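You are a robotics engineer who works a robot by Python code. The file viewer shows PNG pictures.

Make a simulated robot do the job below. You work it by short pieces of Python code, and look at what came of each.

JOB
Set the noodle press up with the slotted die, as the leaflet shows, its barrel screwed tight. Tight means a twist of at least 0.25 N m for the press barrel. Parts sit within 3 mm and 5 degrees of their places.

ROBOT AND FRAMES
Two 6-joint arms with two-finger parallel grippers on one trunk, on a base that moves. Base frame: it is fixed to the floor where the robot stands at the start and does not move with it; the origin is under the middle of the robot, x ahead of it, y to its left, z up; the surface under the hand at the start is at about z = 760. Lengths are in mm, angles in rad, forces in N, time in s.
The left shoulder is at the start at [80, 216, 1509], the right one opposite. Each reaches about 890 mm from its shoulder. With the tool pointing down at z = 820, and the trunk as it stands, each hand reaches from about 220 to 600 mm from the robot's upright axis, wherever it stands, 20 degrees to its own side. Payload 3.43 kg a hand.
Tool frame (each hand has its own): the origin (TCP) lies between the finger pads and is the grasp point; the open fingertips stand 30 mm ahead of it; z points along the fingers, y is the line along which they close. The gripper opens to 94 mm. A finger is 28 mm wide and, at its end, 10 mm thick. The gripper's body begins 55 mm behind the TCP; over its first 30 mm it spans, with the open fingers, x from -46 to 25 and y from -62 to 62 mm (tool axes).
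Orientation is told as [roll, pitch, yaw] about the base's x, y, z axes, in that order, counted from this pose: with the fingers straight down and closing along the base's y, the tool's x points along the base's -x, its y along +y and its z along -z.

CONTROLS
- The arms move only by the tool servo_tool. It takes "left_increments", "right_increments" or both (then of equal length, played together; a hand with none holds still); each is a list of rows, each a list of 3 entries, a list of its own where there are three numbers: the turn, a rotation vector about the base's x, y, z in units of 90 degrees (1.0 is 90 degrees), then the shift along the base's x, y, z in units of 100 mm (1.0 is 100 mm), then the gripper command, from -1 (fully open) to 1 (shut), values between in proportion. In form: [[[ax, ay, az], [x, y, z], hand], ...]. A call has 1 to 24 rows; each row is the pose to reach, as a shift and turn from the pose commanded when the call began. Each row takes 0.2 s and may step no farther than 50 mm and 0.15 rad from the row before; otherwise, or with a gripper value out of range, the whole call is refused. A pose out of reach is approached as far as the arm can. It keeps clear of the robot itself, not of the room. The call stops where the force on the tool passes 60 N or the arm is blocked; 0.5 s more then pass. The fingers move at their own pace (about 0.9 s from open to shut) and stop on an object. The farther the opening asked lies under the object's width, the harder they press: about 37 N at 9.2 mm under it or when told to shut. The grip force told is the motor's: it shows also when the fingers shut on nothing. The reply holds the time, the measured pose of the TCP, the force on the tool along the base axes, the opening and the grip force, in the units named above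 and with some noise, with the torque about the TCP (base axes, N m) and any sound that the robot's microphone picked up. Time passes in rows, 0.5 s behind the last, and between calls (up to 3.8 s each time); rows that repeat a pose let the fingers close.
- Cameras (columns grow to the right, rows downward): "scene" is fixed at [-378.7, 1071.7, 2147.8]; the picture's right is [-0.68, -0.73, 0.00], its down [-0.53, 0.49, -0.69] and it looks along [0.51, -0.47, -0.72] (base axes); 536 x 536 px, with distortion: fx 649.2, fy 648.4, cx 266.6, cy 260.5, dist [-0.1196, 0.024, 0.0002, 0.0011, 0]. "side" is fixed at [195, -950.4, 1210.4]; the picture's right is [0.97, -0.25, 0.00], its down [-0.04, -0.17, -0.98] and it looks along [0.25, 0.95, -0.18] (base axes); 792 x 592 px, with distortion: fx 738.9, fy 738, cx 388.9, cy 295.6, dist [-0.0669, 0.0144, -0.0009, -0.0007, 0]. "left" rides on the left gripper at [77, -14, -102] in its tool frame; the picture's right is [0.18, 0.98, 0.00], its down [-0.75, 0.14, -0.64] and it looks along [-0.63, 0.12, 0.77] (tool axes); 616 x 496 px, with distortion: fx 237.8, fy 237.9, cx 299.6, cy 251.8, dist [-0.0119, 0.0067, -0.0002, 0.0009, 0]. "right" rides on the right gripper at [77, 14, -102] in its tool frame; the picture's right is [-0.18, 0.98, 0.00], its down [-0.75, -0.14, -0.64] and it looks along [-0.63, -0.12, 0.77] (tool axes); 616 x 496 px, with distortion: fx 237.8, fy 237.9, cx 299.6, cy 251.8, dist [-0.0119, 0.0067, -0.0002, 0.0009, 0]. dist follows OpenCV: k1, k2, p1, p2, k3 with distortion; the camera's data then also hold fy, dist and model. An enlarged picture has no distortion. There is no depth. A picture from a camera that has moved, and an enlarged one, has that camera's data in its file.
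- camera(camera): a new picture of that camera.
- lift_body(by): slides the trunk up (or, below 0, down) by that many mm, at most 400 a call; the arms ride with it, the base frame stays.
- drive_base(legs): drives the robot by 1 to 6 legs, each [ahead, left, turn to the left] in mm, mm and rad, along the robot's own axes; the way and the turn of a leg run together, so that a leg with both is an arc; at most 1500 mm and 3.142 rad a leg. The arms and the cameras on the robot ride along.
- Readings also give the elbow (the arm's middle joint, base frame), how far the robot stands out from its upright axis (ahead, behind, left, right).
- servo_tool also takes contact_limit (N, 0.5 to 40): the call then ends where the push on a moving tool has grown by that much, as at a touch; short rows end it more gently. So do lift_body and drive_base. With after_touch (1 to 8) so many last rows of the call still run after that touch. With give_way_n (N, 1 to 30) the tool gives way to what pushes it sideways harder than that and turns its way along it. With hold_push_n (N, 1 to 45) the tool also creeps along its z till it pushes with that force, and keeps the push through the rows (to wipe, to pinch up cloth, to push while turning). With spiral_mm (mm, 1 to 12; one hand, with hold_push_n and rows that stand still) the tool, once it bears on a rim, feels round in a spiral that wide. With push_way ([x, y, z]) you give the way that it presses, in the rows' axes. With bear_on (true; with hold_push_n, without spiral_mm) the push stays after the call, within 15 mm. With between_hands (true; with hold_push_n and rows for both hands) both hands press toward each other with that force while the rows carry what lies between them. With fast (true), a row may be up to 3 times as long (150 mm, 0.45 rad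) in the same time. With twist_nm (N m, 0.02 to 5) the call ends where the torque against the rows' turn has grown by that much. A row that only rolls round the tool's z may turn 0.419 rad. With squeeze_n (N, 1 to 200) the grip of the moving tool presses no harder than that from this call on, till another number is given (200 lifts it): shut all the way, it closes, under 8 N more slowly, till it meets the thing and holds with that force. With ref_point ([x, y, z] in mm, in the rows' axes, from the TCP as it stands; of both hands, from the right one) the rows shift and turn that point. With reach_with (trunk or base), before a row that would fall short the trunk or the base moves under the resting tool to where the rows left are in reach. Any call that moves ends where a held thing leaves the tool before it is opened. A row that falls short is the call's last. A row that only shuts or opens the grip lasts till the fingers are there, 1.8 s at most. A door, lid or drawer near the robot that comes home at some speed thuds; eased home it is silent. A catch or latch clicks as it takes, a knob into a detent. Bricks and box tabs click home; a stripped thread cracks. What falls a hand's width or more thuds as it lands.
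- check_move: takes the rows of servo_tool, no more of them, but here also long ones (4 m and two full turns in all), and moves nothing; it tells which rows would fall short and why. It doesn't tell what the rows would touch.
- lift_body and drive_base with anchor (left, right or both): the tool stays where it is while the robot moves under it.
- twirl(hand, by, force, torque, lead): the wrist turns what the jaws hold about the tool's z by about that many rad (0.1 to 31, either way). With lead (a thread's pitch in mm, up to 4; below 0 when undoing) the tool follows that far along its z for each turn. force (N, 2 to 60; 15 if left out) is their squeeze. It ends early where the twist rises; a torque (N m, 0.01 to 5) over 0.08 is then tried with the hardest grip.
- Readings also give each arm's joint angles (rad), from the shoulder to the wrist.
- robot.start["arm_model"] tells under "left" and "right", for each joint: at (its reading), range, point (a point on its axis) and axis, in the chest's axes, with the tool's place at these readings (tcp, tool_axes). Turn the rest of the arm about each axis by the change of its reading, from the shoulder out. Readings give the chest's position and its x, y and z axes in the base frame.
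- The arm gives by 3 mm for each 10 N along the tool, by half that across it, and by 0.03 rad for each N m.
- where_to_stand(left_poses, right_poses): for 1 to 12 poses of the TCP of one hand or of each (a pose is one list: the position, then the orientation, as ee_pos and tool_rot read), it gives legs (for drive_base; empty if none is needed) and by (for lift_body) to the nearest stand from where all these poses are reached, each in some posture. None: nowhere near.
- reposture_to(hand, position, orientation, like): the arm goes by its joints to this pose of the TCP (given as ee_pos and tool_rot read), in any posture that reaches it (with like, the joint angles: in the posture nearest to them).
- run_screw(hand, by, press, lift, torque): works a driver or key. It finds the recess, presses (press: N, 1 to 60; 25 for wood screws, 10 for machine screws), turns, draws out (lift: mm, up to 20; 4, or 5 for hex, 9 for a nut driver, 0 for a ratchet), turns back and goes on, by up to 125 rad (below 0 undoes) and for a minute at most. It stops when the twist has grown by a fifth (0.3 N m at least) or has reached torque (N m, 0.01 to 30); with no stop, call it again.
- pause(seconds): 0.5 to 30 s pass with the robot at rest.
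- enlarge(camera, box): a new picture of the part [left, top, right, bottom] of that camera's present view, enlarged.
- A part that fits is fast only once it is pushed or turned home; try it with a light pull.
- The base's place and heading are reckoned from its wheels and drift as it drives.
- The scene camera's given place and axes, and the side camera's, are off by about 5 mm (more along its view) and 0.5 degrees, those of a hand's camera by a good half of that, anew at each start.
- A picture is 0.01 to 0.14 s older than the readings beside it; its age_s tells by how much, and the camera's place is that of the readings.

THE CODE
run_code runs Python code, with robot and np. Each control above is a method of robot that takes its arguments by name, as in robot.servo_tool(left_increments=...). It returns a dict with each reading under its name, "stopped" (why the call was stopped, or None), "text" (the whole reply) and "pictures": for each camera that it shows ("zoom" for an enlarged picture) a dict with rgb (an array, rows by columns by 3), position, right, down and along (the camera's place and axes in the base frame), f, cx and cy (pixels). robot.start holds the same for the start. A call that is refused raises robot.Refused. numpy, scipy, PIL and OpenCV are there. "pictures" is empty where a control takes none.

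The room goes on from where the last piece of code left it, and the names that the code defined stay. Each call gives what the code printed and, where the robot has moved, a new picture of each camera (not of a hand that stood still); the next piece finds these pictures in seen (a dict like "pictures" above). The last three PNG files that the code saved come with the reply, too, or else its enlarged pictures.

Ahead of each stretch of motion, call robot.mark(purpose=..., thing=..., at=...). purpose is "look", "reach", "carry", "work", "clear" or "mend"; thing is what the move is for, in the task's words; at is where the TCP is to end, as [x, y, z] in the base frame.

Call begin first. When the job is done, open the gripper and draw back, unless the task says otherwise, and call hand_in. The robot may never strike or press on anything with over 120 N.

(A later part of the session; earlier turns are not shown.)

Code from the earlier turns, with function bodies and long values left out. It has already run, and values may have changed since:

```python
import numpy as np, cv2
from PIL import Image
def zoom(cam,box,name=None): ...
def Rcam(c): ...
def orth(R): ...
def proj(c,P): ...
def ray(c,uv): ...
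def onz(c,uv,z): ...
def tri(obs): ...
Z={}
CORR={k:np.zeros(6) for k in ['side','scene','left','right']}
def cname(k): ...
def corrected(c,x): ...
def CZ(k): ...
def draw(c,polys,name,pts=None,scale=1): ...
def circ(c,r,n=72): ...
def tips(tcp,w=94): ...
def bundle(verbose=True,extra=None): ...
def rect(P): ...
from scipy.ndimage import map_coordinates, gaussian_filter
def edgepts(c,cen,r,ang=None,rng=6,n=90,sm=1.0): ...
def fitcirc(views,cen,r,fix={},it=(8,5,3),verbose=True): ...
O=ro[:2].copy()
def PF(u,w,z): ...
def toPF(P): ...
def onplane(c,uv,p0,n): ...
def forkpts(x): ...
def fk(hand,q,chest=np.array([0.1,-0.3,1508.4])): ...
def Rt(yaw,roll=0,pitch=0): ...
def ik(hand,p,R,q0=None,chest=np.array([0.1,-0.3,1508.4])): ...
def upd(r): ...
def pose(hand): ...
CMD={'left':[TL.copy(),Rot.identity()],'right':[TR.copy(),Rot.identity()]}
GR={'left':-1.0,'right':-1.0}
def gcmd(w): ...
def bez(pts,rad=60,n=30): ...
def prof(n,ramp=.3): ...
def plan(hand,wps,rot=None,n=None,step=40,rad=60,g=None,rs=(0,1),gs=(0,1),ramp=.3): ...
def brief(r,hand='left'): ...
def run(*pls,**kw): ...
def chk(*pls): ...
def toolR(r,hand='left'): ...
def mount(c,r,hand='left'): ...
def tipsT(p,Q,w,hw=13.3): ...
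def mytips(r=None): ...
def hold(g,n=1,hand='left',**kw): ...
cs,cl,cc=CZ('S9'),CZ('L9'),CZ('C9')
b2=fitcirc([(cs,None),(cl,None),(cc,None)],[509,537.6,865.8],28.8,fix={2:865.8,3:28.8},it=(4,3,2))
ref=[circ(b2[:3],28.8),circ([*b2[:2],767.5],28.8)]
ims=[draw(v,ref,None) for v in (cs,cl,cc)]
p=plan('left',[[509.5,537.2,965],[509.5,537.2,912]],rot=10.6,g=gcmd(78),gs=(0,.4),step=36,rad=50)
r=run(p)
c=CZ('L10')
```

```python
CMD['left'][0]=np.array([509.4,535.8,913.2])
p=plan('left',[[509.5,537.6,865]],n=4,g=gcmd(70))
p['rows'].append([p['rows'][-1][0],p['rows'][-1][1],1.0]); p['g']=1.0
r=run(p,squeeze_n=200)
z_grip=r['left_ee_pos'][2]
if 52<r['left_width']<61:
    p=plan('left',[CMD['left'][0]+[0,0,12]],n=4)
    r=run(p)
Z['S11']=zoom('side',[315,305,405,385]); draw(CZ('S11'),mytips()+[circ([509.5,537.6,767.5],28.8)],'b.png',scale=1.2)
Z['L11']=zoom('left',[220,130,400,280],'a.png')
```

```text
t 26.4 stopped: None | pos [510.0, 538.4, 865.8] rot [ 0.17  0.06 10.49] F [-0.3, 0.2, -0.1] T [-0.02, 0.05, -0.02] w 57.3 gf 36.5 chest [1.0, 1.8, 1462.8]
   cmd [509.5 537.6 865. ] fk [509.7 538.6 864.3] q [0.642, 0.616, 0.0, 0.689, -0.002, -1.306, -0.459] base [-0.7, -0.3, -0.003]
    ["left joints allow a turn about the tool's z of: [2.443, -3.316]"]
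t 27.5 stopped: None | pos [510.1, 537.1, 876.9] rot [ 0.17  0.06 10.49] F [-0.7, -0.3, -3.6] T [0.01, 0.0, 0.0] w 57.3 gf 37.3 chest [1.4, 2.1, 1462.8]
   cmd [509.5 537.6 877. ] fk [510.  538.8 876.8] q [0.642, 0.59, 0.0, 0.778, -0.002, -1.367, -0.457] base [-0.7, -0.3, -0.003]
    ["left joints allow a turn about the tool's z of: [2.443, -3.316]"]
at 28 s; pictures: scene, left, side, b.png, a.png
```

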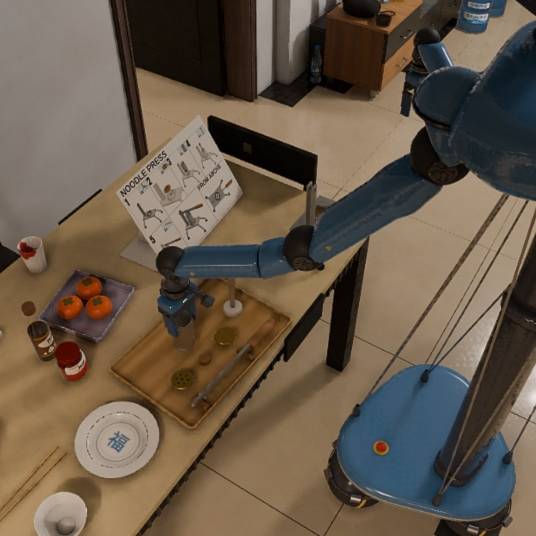

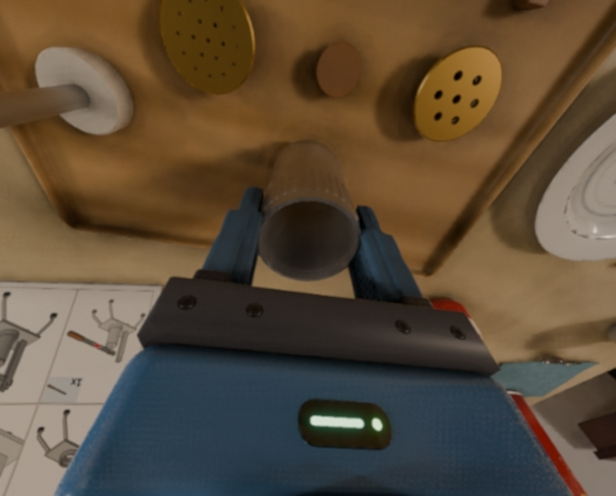

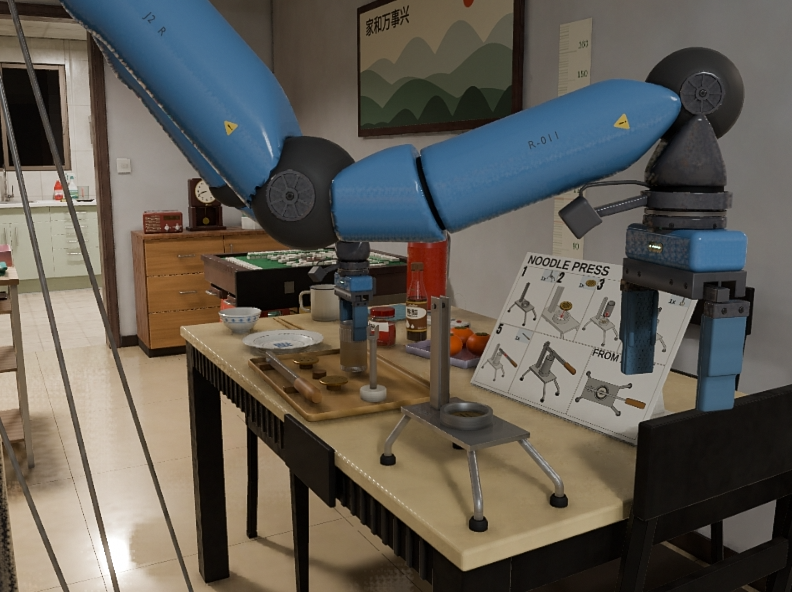

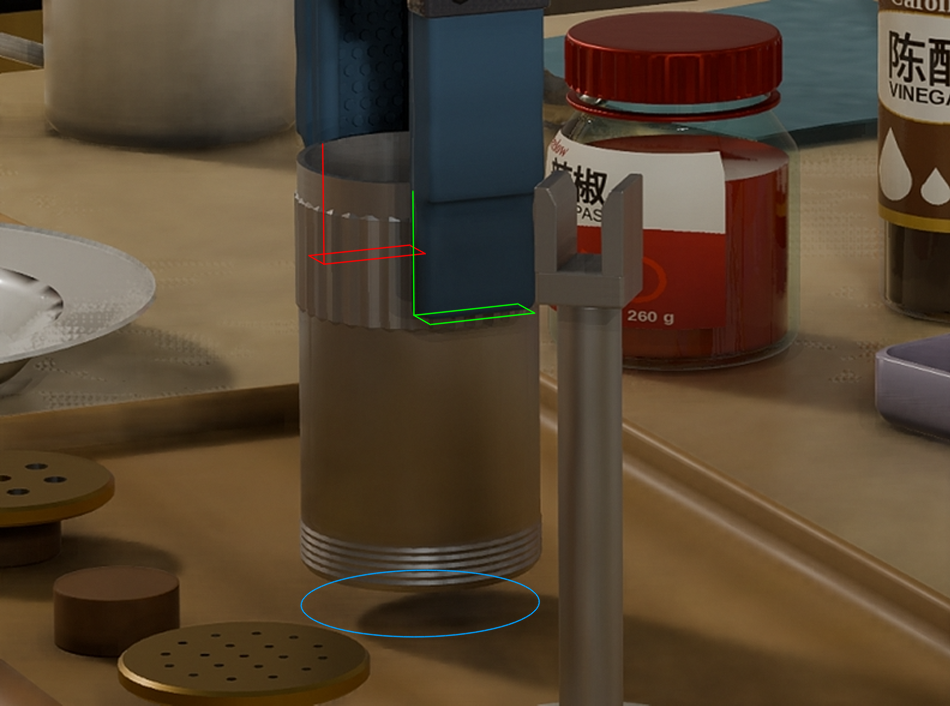

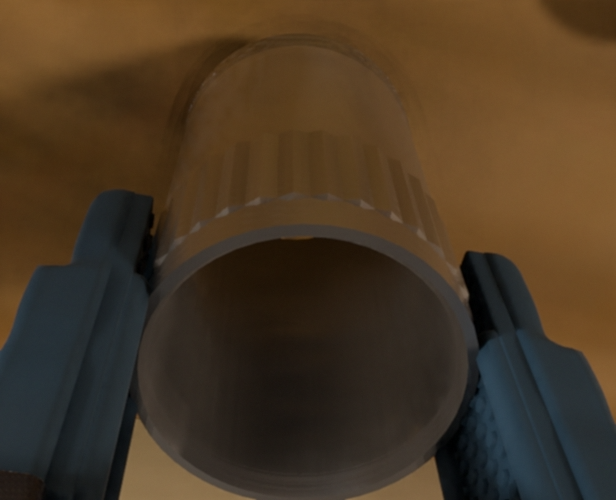

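```python
robot.mark(purpose='carry',thing='press barrel',at=[554,-20,960])
p=plan('left',[[508,536,930],[432,420,960],[462,110,987],PF(-12,-85,990),PF(0,0,988),PF(0,0,977)],rot=14.2,n=24,rad=[45,70,120,60,10],ramp=.25)
P=p['pos']; print(np.linalg.norm(np.diff(P,axis=0),axis=1).max(),'plunger',np.linalg.norm(P[:,:2]-[511.7,367.5],axis=1).min())
c=robot.check_move(left_increments=p['rows']); print(c['text'])
if c['text'].startswith('every'):
    r=run(p)
    Z['S8']=zoom('side',[415,335,520,435]); Z['L8']=zoom('left',[230,105,380,285]); Z['C8']=zoom('scene',[298,180,348,230])
    cs,cl,cc=CZ('S8'),CZ('L8'),CZ('C8')
    zt=r['left_ee_pos'][2]
    polys=[circ([*O,867.6],36.7),circ([*O,867.6],31.2),circ([*O,zt-97.5],28.8),circ([*O,zt+.7],28.8)]
    draw(cs,polys,'a.png',scale=1.5);draw(cl,polys,'b.png',scale=1.5);draw(cc,polys,'c.png',scale=1.5);
```

```text
36.64382297237615 plunger 75.28949843239387
every row is in reach
t 33.4 stopped: None | pos [553.2, -20.4, 976.9] rot [ 0.17  0.11 14.27] F [0.0, -0.5, -4.6] T [0.02, 0.02, 0.0] w 57.3 gf 36.8 chest [1.5, 1.3, 1462.8]
   cmd [554.1 -19.6 977. ] fk [553.5 -18.9 976.1] q [-0.463, 0.511, 0.0, 1.227, 0.0, -1.742, 0.71] base [-0.7, -0.3, -0.003]
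    ["left joints allow a turn about the tool's z of: [3.665, -2.269]"]
at 33 s; pictures: scene, left, side, a.png, b.png, c.png
```

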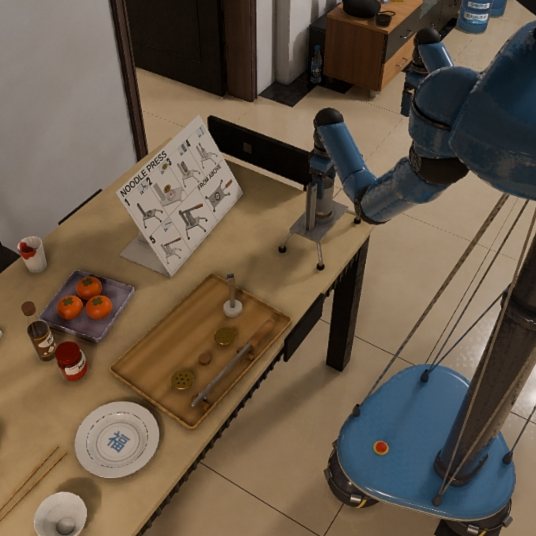

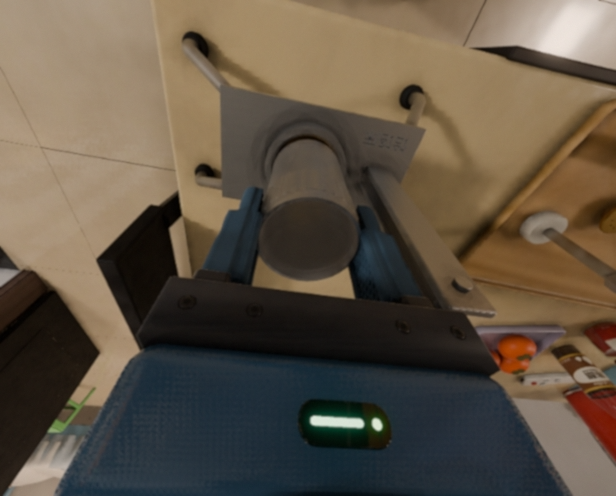

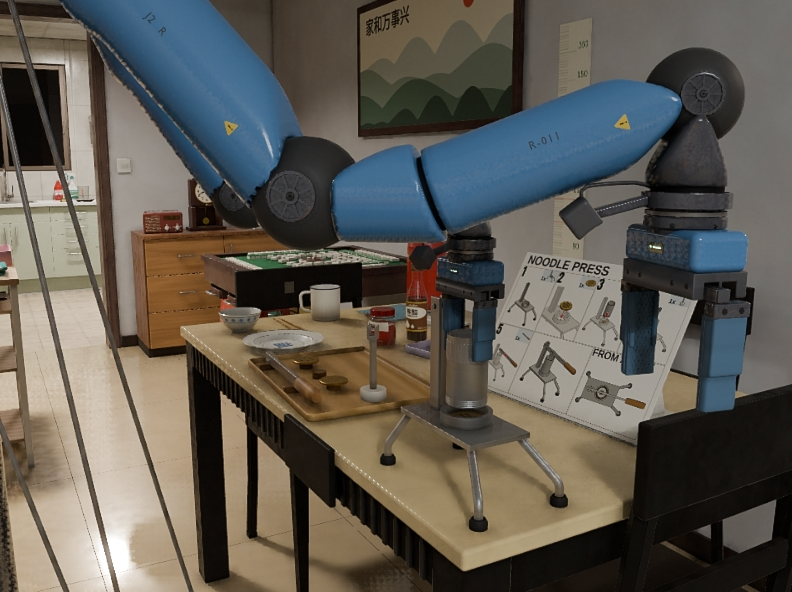

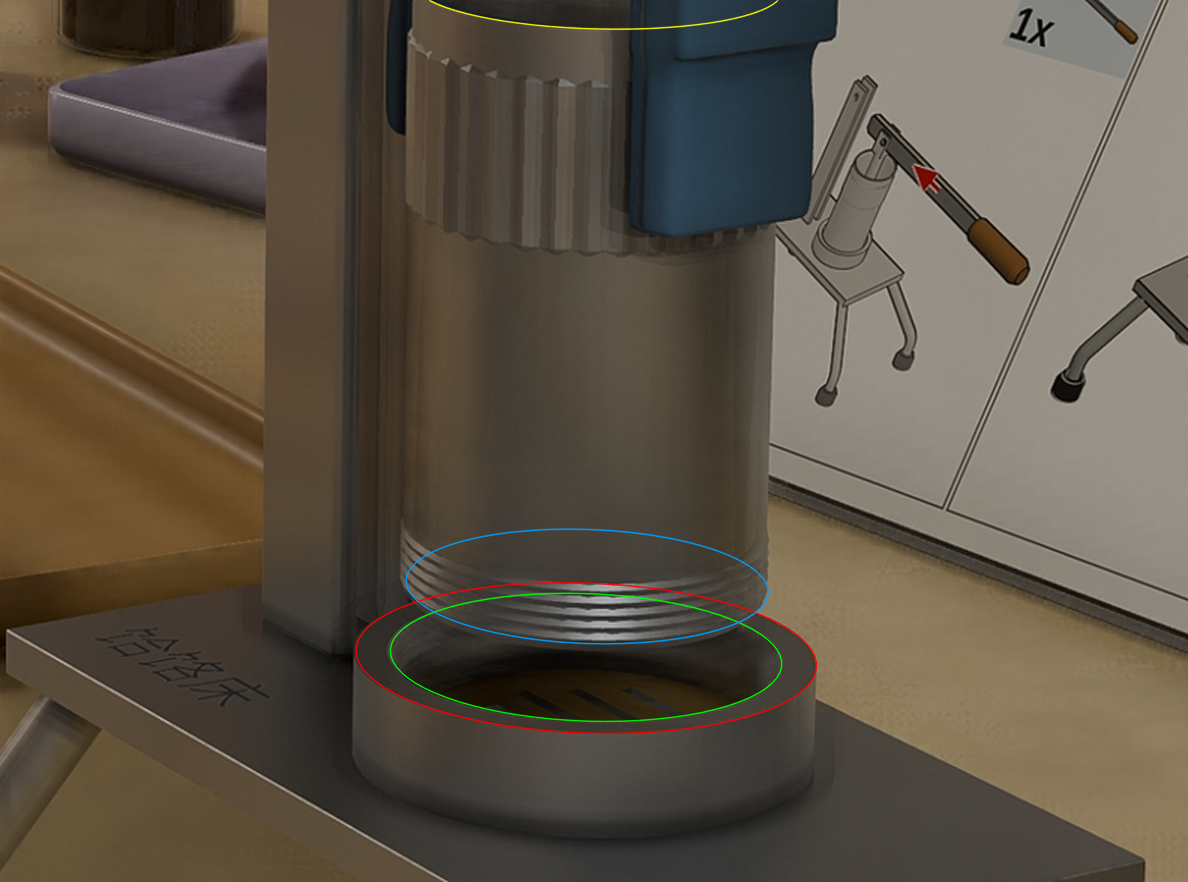

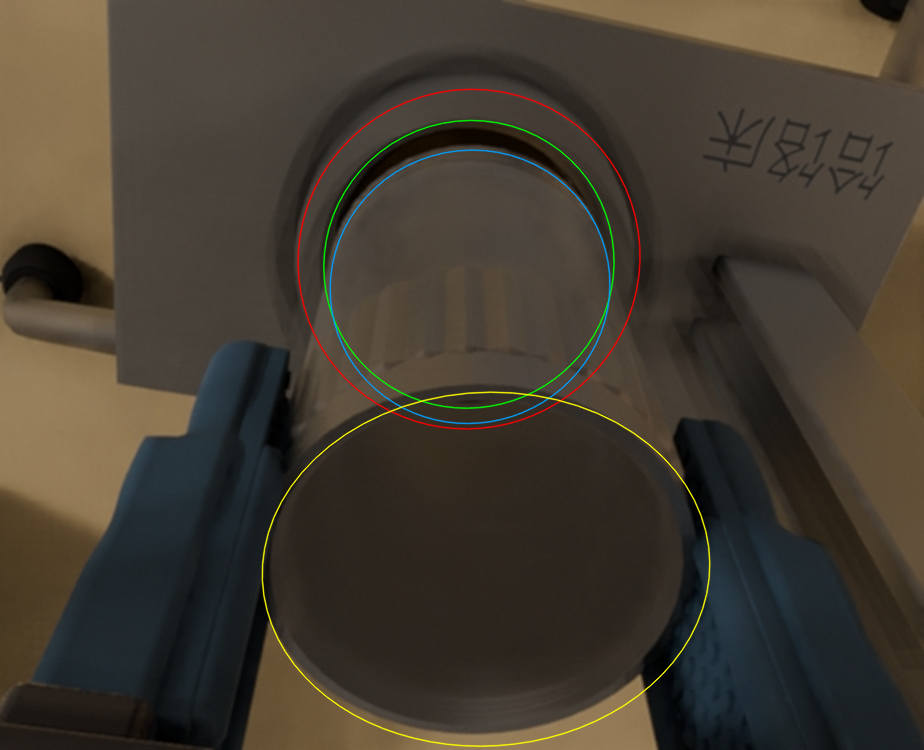

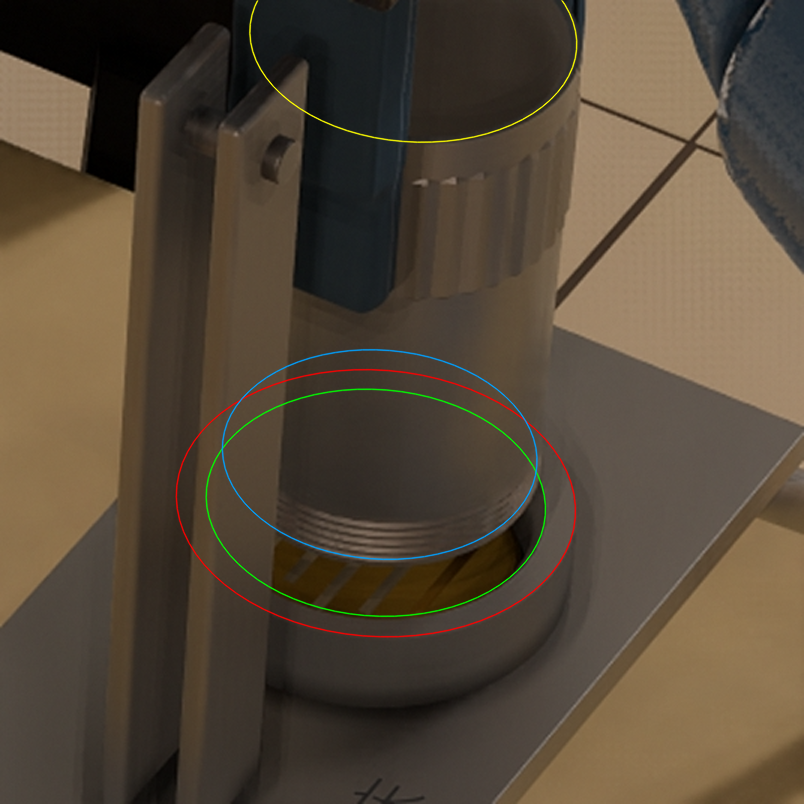

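```python
robot.mark(purpose='carry',thing='press barrel',at=[554,-20,958])
p0=CMD['left'][0].copy()
rows=[[[0,0,0],[0.003,0.0,-d/100],1.0] for d in (4,9,12,14,16,18,20,22,24,25.5)]
r=upd(robot.servo_tool(left_increments=rows,contact_limit=5)); CMD['left']=list(pose('left')); brief(r)
Z['S12']=zoom('side',[415,320,520,435]); cs=CZ('S12'); zt=r['left_ee_pos'][2]
draw(cs,[circ([*O,867.6],36.7),circ([*O,zt+.7],28.8)],'a.png',scale=1.5);
```

```text
t 35.3 stopped: stopped in row 7 (left hand): the force on the tool changed by as much as was asked; the commanded pose now lies on the row's line, as far along as the tool got | pos [553.0, -19.2, 959.9] rot [ 0.06  0.11 14.27] F [2.1, 0.7, -2.7] T [-0.1, -0.01, -0.01] w 57.3 gf 36.8 chest [1.6, 0.2, 1463.5]
   cmd [553.  -19.2 959.9] fk [553.6 -19.4 960.9] q [-0.461, 0.508, 0.0, 1.183, 0.002, -1.693, 0.709] base [-0.6, -0.3, -0.003]
    ["left joints allow a turn about the tool's z of: [3.665, -2.269]", "stopped in row 7 (left hand): the force on the tool changed by as much as was asked; the commanded pose now lies on the row's line, as far along as the tool got"]
at 35 s; pictures: scene, left, side, a.png
```

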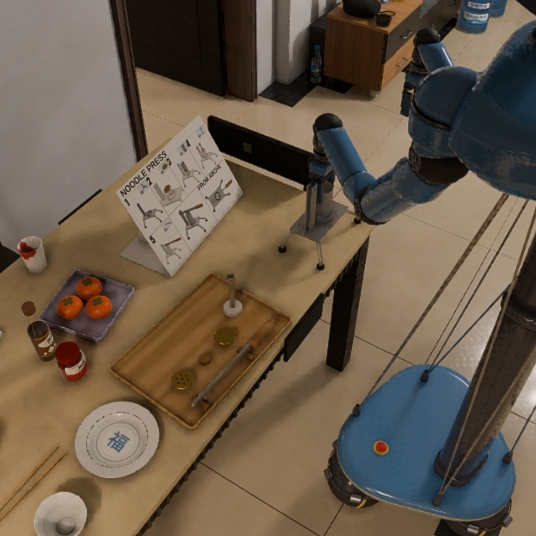

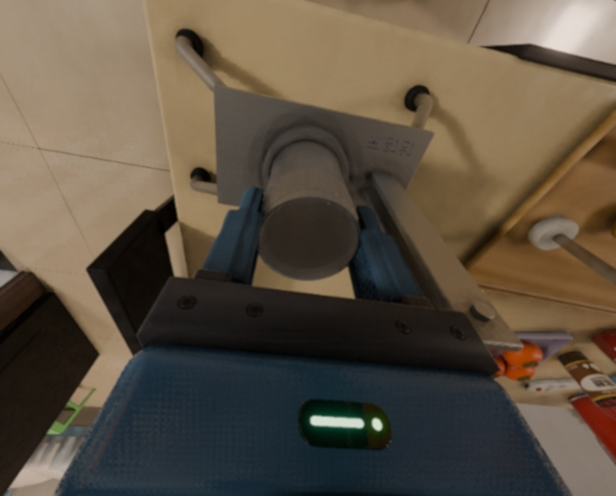

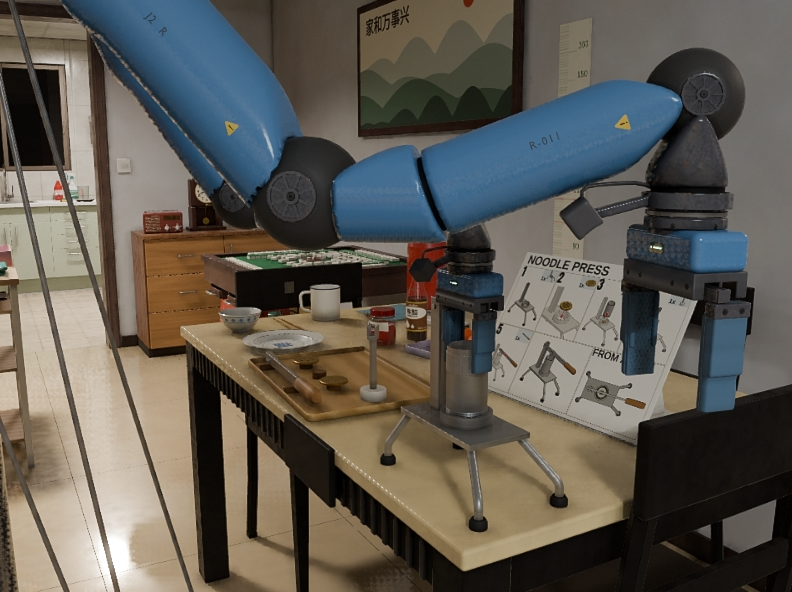

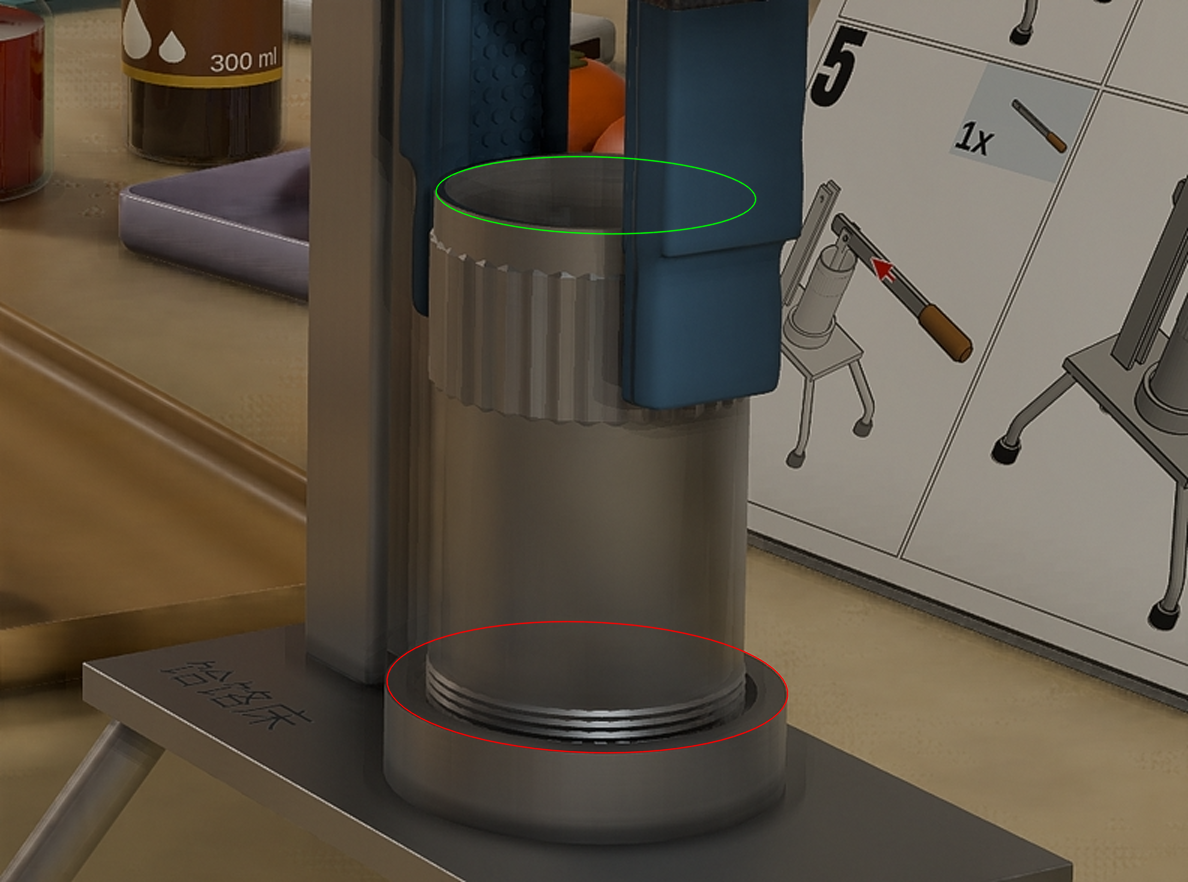

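```python
S0=corrected(seen['side'],CORR['side']); cam=seen['left']['position']
print('camera housing bottom',onplane(S0,(424,283),cam,np.array([.25,.97,0])).round(0),'cam',cam)
robot.mark(purpose='work',thing='press barrel',at=[554,-20,953])
def turnrows(tot,n,g=1.0,dz=0,dxy=(0,0),ramp=.25):
    f=prof(n,ramp)
    return [[[0,0,-tot*a/(np.pi/2)],[dxy[0]*a/100,dxy[1]*a/100,dz*a/100],g] for a in f]
rows=turnrows(3.1,12,dxy=(0.3,0))
print(np.diff([x[0][2]*np.pi/2 for x in rows]).round(2))
r=upd(robot.servo_tool(left_increments=rows,hold_push_n=5,twist_nm=0.3)); CMD['left']=list(pose('left')); brief(r)
Z['S13']=zoom('side',[415,320,520,435]); cs=CZ('S13'); zt=r['left_ee_pos'][2]
draw(cs,[circ([*O,867.6],36.7),circ([*O,zt+1.2],28.8)],'a.png',scale=1.5);
```

```text
camera housing bottom [ 480.  -50. 1056.] cam [ 483.6  -51.1 1061.9]
[-0.22 -0.3  -0.32 -0.32 -0.32 -0.32 -0.32 -0.32 -0.3  -0.22 -0.08]
t 38.0 stopped: None | pos [554.5, -20.6, 959.5] rot [   0.      0.06 -163.18] F [3.3, 1.1, 0.2] T [0.04, -0.01, 0.05] w 57.3 gf 36.6 chest [1.1, 0.1, 1463.5]
   cmd [554.5 -20.6 959.5] fk [553.9 -18.9 960. ] q [-0.461, 0.506, 0.0, 1.183, -0.002, -1.686, -2.388] base [-0.7, -0.3, -0.003]
    ["left joints allow a turn about the tool's z of: [0.524, -5.411]"]
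at 38 s; pictures: scene, left, side, a.png
```

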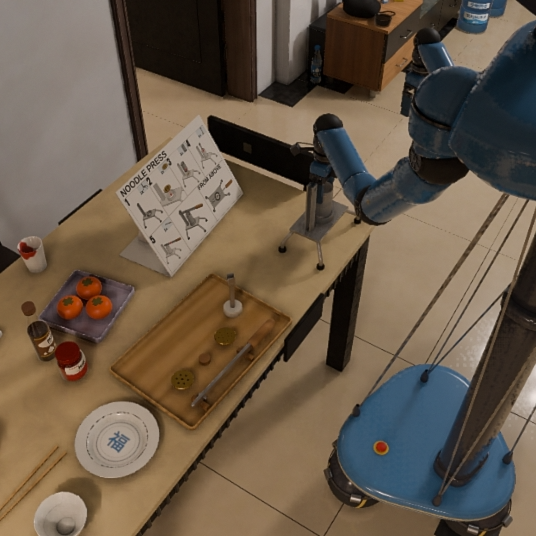

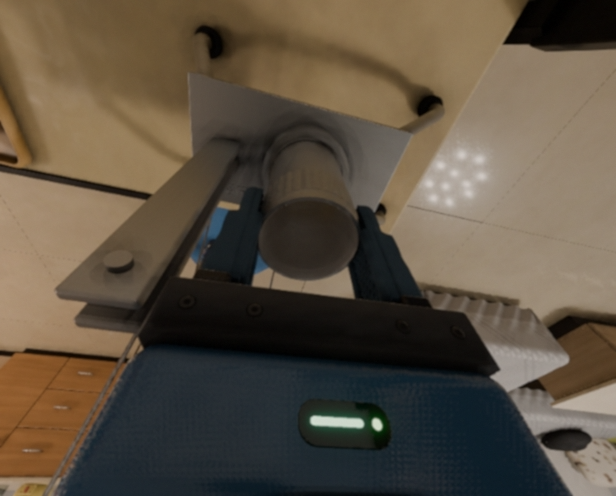

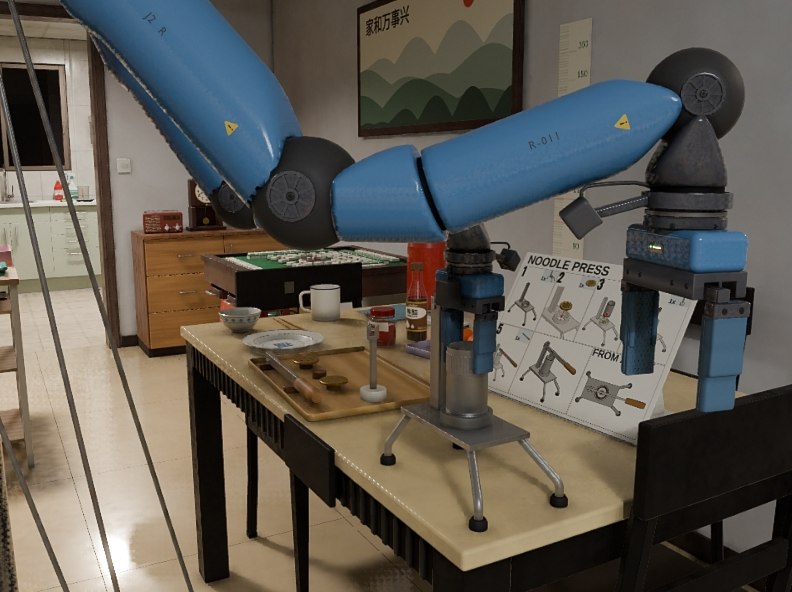

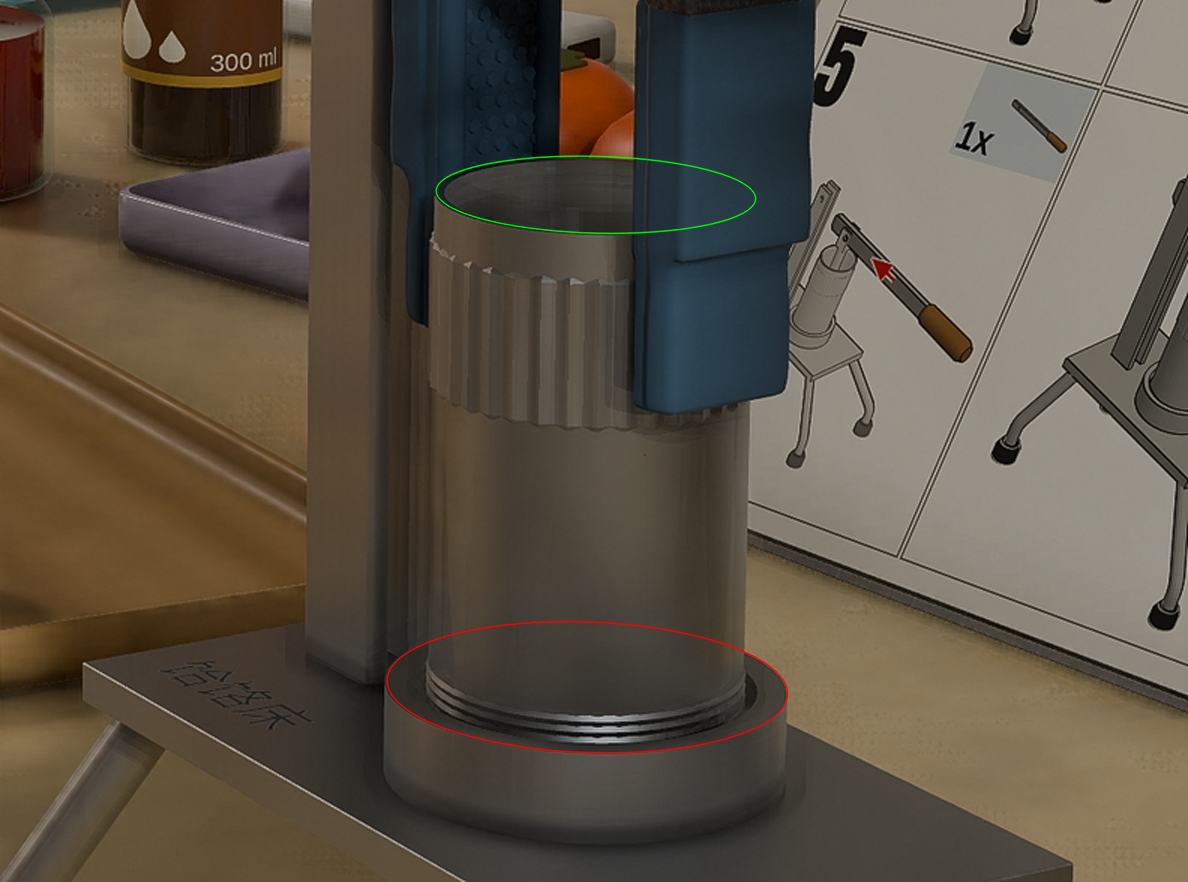

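```python
def short(r): print('t',r['t'],r['stopped'],r['left_ee_pos'],np.degrees(r['left_tool_rot']).round(1),'F',r['left_contact_force'],'T',r['left_ft_torque'],'w',r['left_width'],r['left_grip_force'],[l for l in r['text'].split('\n') if 'sound' in l or 'heard' in l or 'micro' in l])
def topz(z0):
    Z['S_t']=zoom('side',[425,320,505,380]); cs=CZ('S_t')
    best=[]
    e=fitcirc([(cs,(150,235))],[O[0]-.2,O[1],z0],28.8,fix={0:O[0]-.2,1:O[1],3:28.8},it=(6,3),verbose=False)
    return round(e[2],2)
GO=gcmd(67)
def back(ang,dxy=(0,0),sq=10):
    rows=[[[0,0,0],[0,0,0],GO]]+turnrows(-ang,10,g=GO,dxy=dxy,ramp=.2)
    rows.append([rows[-1][0],rows[-1][1],1.0])
    r=upd(robot.servo_tool(left_increments=rows,squeeze_n=sq)); short(r); return r
def fwd(ang,n=11,tw=.18):
    r=upd(robot.servo_tool(left_increments=turnrows(ang,n,dz=-ang/np.pi,ramp=.2),twist_nm=tw)); short(r); return r
print('top',topz(960.5))
robot.mark(purpose='work',thing='press barrel',at=[554,-20,953])
zt=960.5
r=back(3.12,dxy=(0.5,0.1))
if not r['stopped']:
    r=fwd(3.12); zt=topz(zt-1); print('top',zt)
if not r['stopped']:
    r=back(3.12)
if not r['stopped']:
    r=fwd(3.12); zt=topz(zt-1); print('top',zt)
Z['S13']=zoom('side',[415,320,520,435]); draw(CZ('S13'),[circ([*O,867.6],36.7),circ([*O,zt],28.8)],'a.png',scale=1.5);
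```

```text
top 960.34
t 42.6 None [554.2, -19.6, 956.6] [ 0.2  0.  15.5] F [-0.2, 0.7, -0.7] T [0.03, -0.01, 0.01] w 57.6 8.0 []
t 45.2 None [554.9, -18.3, 956.9] [   0.1    0.  -163.7] F [1.3, 3.4, 0.0] T [0.02, -0.01, 0.05] w 57.6 8.3 []
top 959.34
t 49.6 None [552.2, -19.0, 956.2] [ 0.3 -0.1 15.5] F [0.5, 2.8, -0.4] T [0.01, 0.05, 0.03] w 57.6 7.6 []
t 52.2 None [553.9, -19.6, 955.1] [   0.2    0.1 -163.8] F [1.0, 3.1, 0.1] T [-0.03, -0.04, 0.04] w 57.6 8.2 []
top 958.34
at 52 s; pictures: scene, left, side, a.png
```

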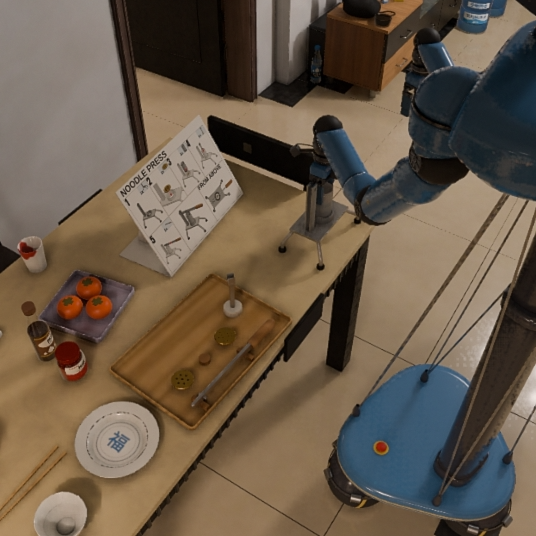

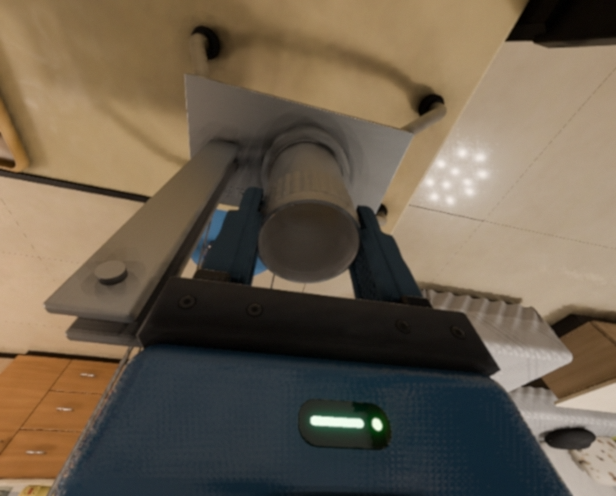

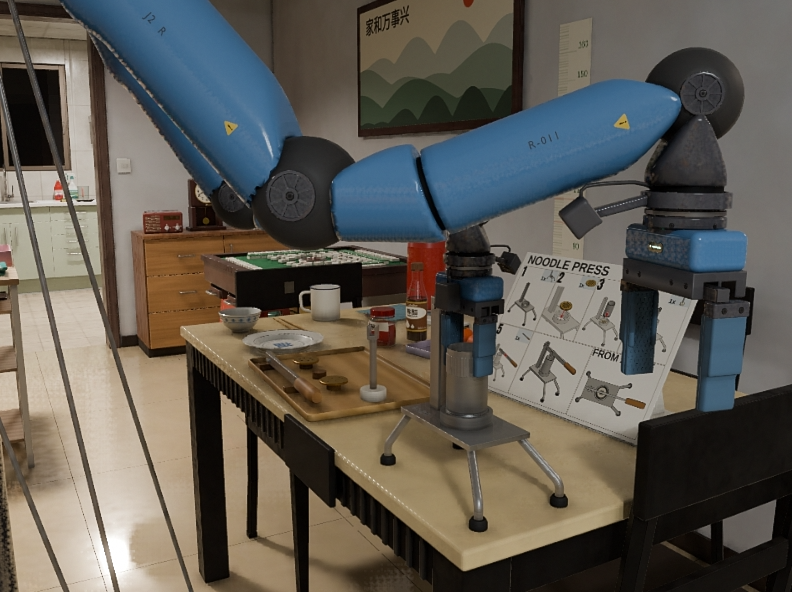

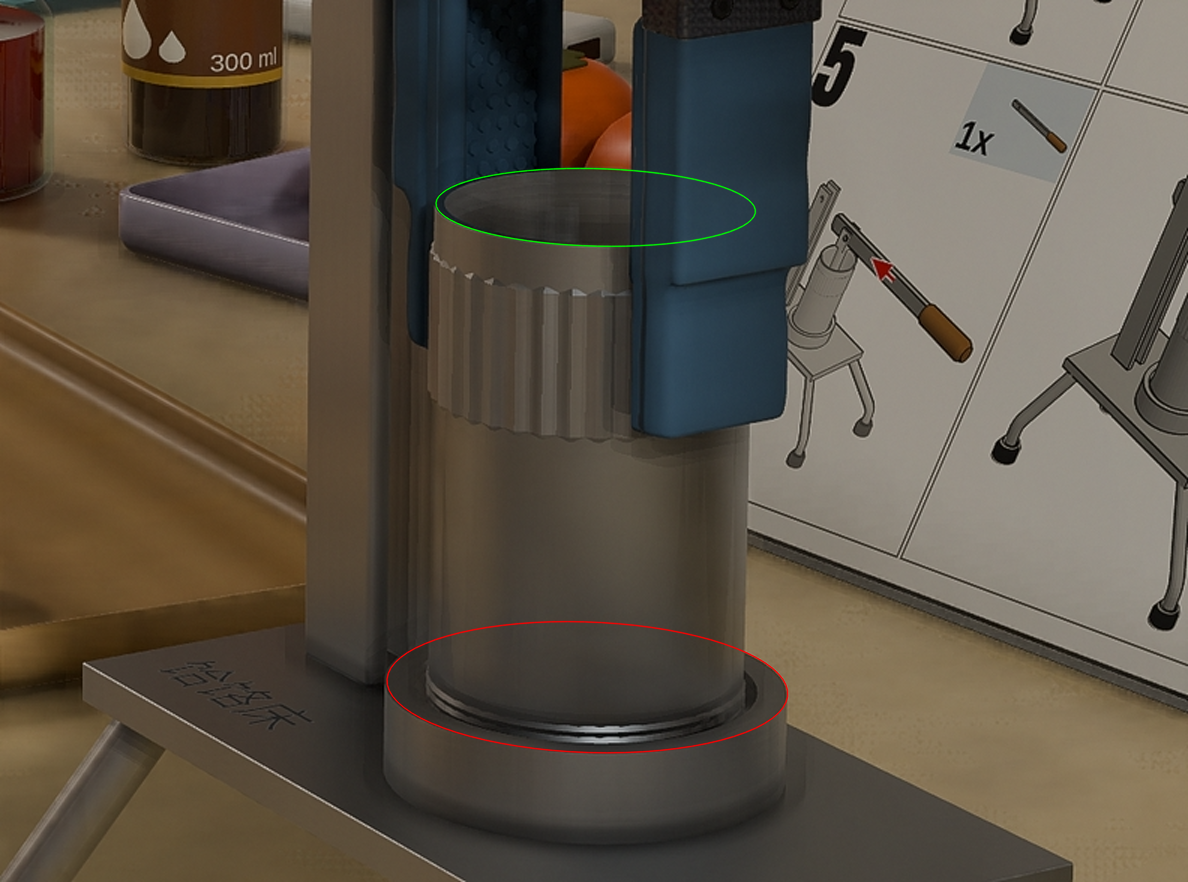

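```python
def gray(c): return cv2.cvtColor(c['rgb'],cv2.COLOR_RGB2GRAY).astype(np.float32)
def topz2():
    c=zoom('side',[425,320,505,380]); Z['S_t']=c; cs=CZ('S_t'); g=gaussian_filter(gray(c),1.0)
    zs=np.arange(950,962,.1); t=np.radians(np.linspace(165,235,40)); sc=[]
    for z in zs:
        u=proj(cs,np.stack([O[0]-.2+28.8*np.cos(t),O[1]+28.8*np.sin(t),z+0*t],1))
        sc.append(np.mean(map_coordinates(g,[u[:,1]+1.5,u[:,0]],order=1)-map_coordinates(g,[u[:,1]-1.5,u[:,0]],order=1)))
    sc=np.array(sc); return round(zs[np.argmax(abs(sc))],2),round(float(sc[np.argmax(abs(sc))]),1)
z_prev=topz2(); print(z_prev)
for i in range(4):
    r=back(3.12,dxy=(0.1,0.4) if i==0 else (0,0))
    if r['stopped']: break
    r=fwd(3.12,tw=.15); zz=topz2(); print('top',zz)
    if r['stopped'] or z_prev[0]-zz[0]<.6: break
    z_prev=zz
Z['S13']=zoom('side',[415,320,520,435]); draw(CZ('S13'),[circ([*O,867.6],36.7),circ([*O,zz[0]],28.8)],'a.png',scale=1.5);
```

```text
(np.float64(958.3), 31.4)
t 56.7 None [553.9, -19.6, 955.1] [ 0.2 -0.1 15.2] F [-1.8, 0.2, 0.0] T [-0.01, -0.02, 0.02] w 57.6 10.7 []
t 59.3 None [554.4, -19.3, 953.1] [   0.2   -0.3 -163.5] F [-1.6, -0.5, 0.5] T [0.02, 0.01, 0.01] w 57.6 10.3 []
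top (np.float64(957.4), 34.5)
t 63.3 None [554.9, -19.0, 954.9] [ 0.1  0.  15.4] F [-1.3, 1.2, -0.5] T [-0.03, -0.05, 0.04] w 57.9 9.0 []
t 65.8 None [553.5, -20.0, 953.5] [   0.1   -0.1 -163.6] F [-1.3, 0.1, 0.0] T [0.01, -0.03, 0.0] w 57.8 9.2 []
top (np.float64(956.4), 34.2)
t 70.2 None [553.8, -19.8, 953.6] [ 0.2 -0.1 15.5] F [-1.1, 0.5, 0.4] T [0.01, 0.01, 0.02] w 57.9 10.2 []
t 72.7 None [553.7, -18.8, 953.0] [  -0.1   -0.1 -163.7] F [-1.5, -0.6, 0.0] T [0.02, 0.03, -0.01] w 57.9 10.6 []
top (np.float64(955.4), 31.9)
t 77.0 None [554.1, -18.6, 953.0] [ 0.1 -0.2 15.3] F [-1.9, -1.2, 0.2] T [0.0, -0.02, 0.0] w 58.3 7.9 []
t 78.0 stopped in row 4 (left hand): the torque grew by the amount asked; the commanded pose is now the measured one [553.9, -18.6, 953.0] [-0.1 -0.3 -2.2] F [-1.6, 1.0, 1.7] T [-0.06, 0.0, -0.16] w 57.9 6.9 []
top (np.float64(955.3), 31.5)
at 78 s; pictures: scene, left, side, a.png
```

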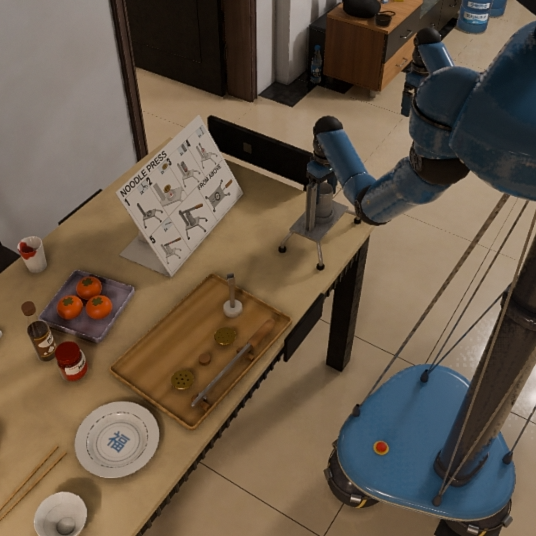

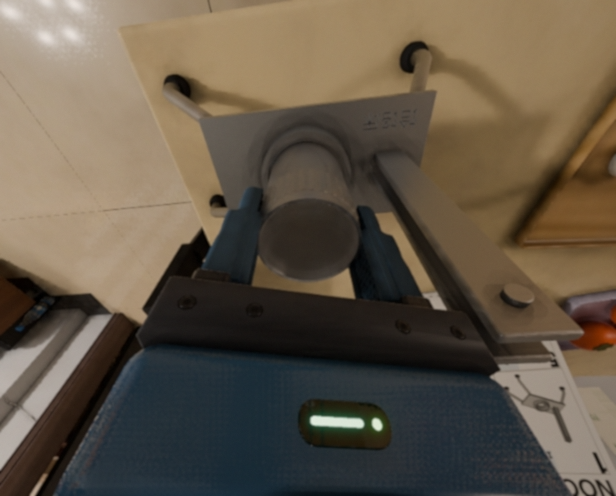

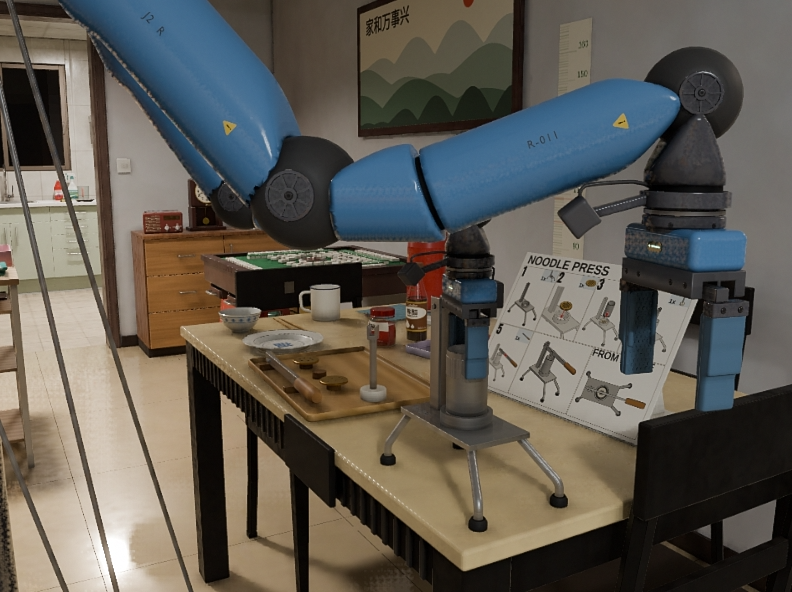

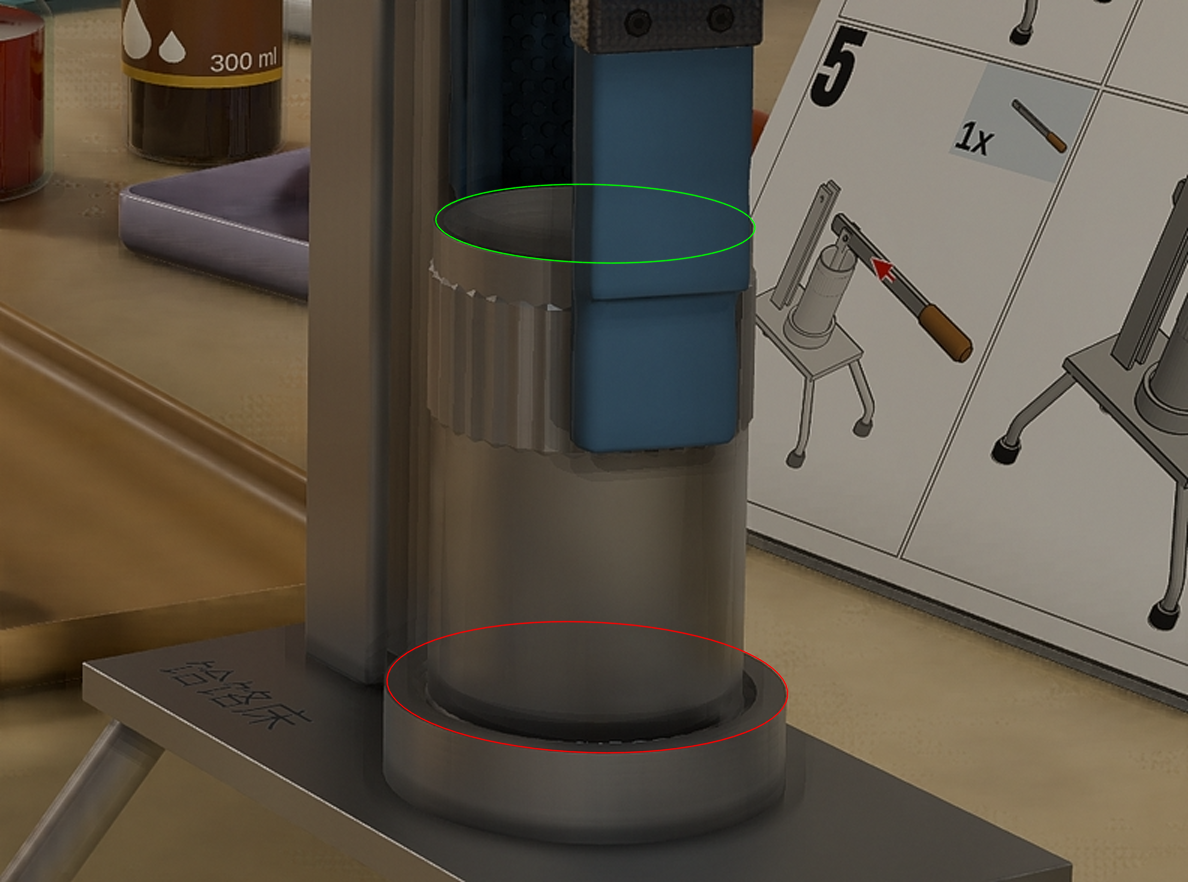

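```python
robot.mark(purpose='work',thing='press barrel',at=[554,-20,953])
rows=[[[0,0,0],[0,0,0],1.0]]+[[[0,0,-0.01*(i+1)/(np.pi/2)],[0,0,0],1.0] for i in range(23)]
r=upd(robot.servo_tool(left_increments=rows,squeeze_n=200,twist_nm=0.55)); short(r); print(r['left_joint angles']); print(topz2())
```

```text
t 79.4 stopped in row 5 (left hand): the torque grew by the amount asked; the commanded pose is now the measured one [553.8, -18.6, 953.0] [-0.1 -0.3 -2.5] F [2.4, -1.5, -0.1] T [-0.04, -0.02, -0.03] w 57.6 35.9 []
[-0.461, 0.503, 0.0, 1.168, 0.0, -1.663, 0.415]
(np.float64(955.3), 31.4)
at 79 s; pictures: scene, side, 145_zoom.png
```

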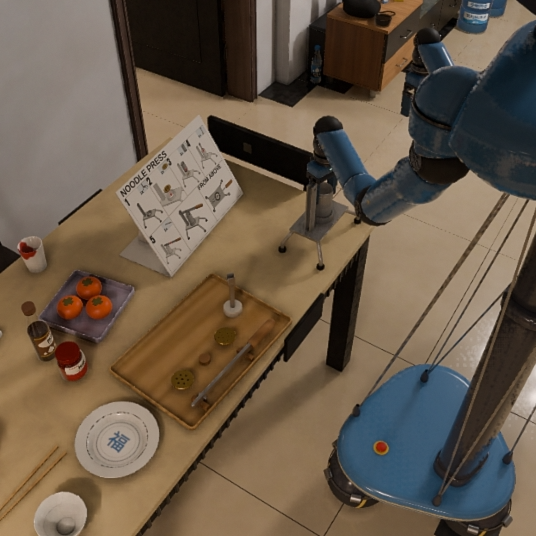

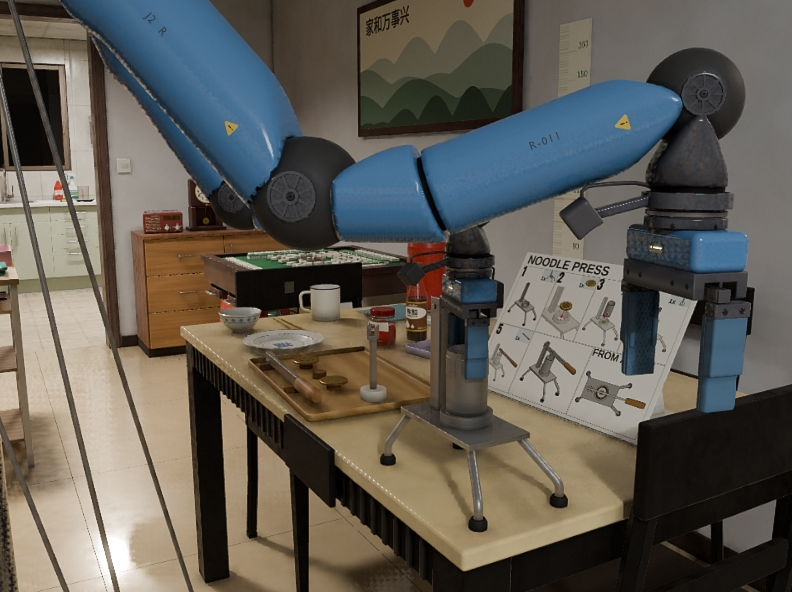

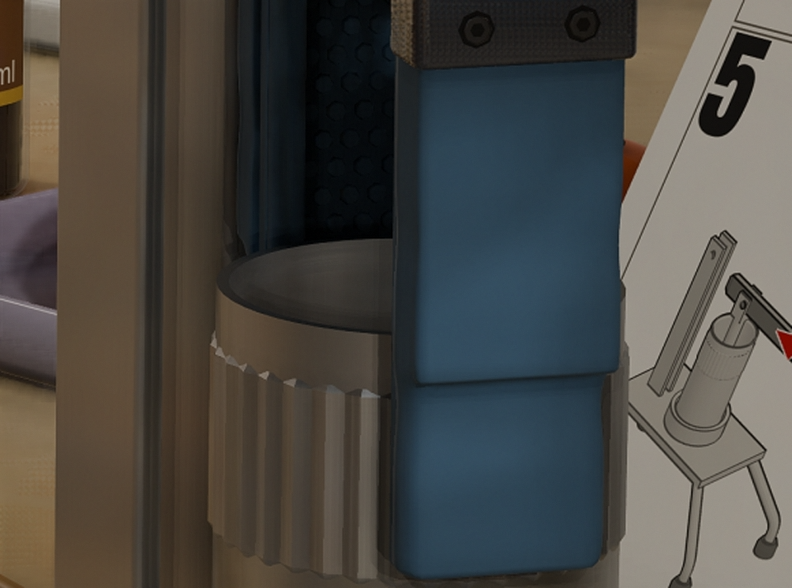

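```python
rows=[[[0,0,-a/(np.pi/2)],[0,0,0],1.0] for a in (0.006,0.012,0.018,0.018,0.018)]
r=upd(robot.servo_tool(left_increments=rows)); short(r); print(r['left_joint angles']); print(topz2())
print([l for l in r['text'].split('\n') if 'mean' in l])
```

```text
t 80.4 None [553.8, -18.6, 953.0] [-0.1 -0.3 -2.6] F [2.4, -3.8, 0.3] T [0.27, 0.2, 0.57] w 57.6 36.6 []
[-0.461, 0.503, 0.0, 1.166, 0.0, -1.663, 0.415]
(np.float64(955.2), 30.9)
['left_mean force: [1.16, -1.89, 0.14]', 'right_mean force: [-0.15, -0.19, 0.08]']
at 80 s; pictures: scene, side, 148_zoom.png
```

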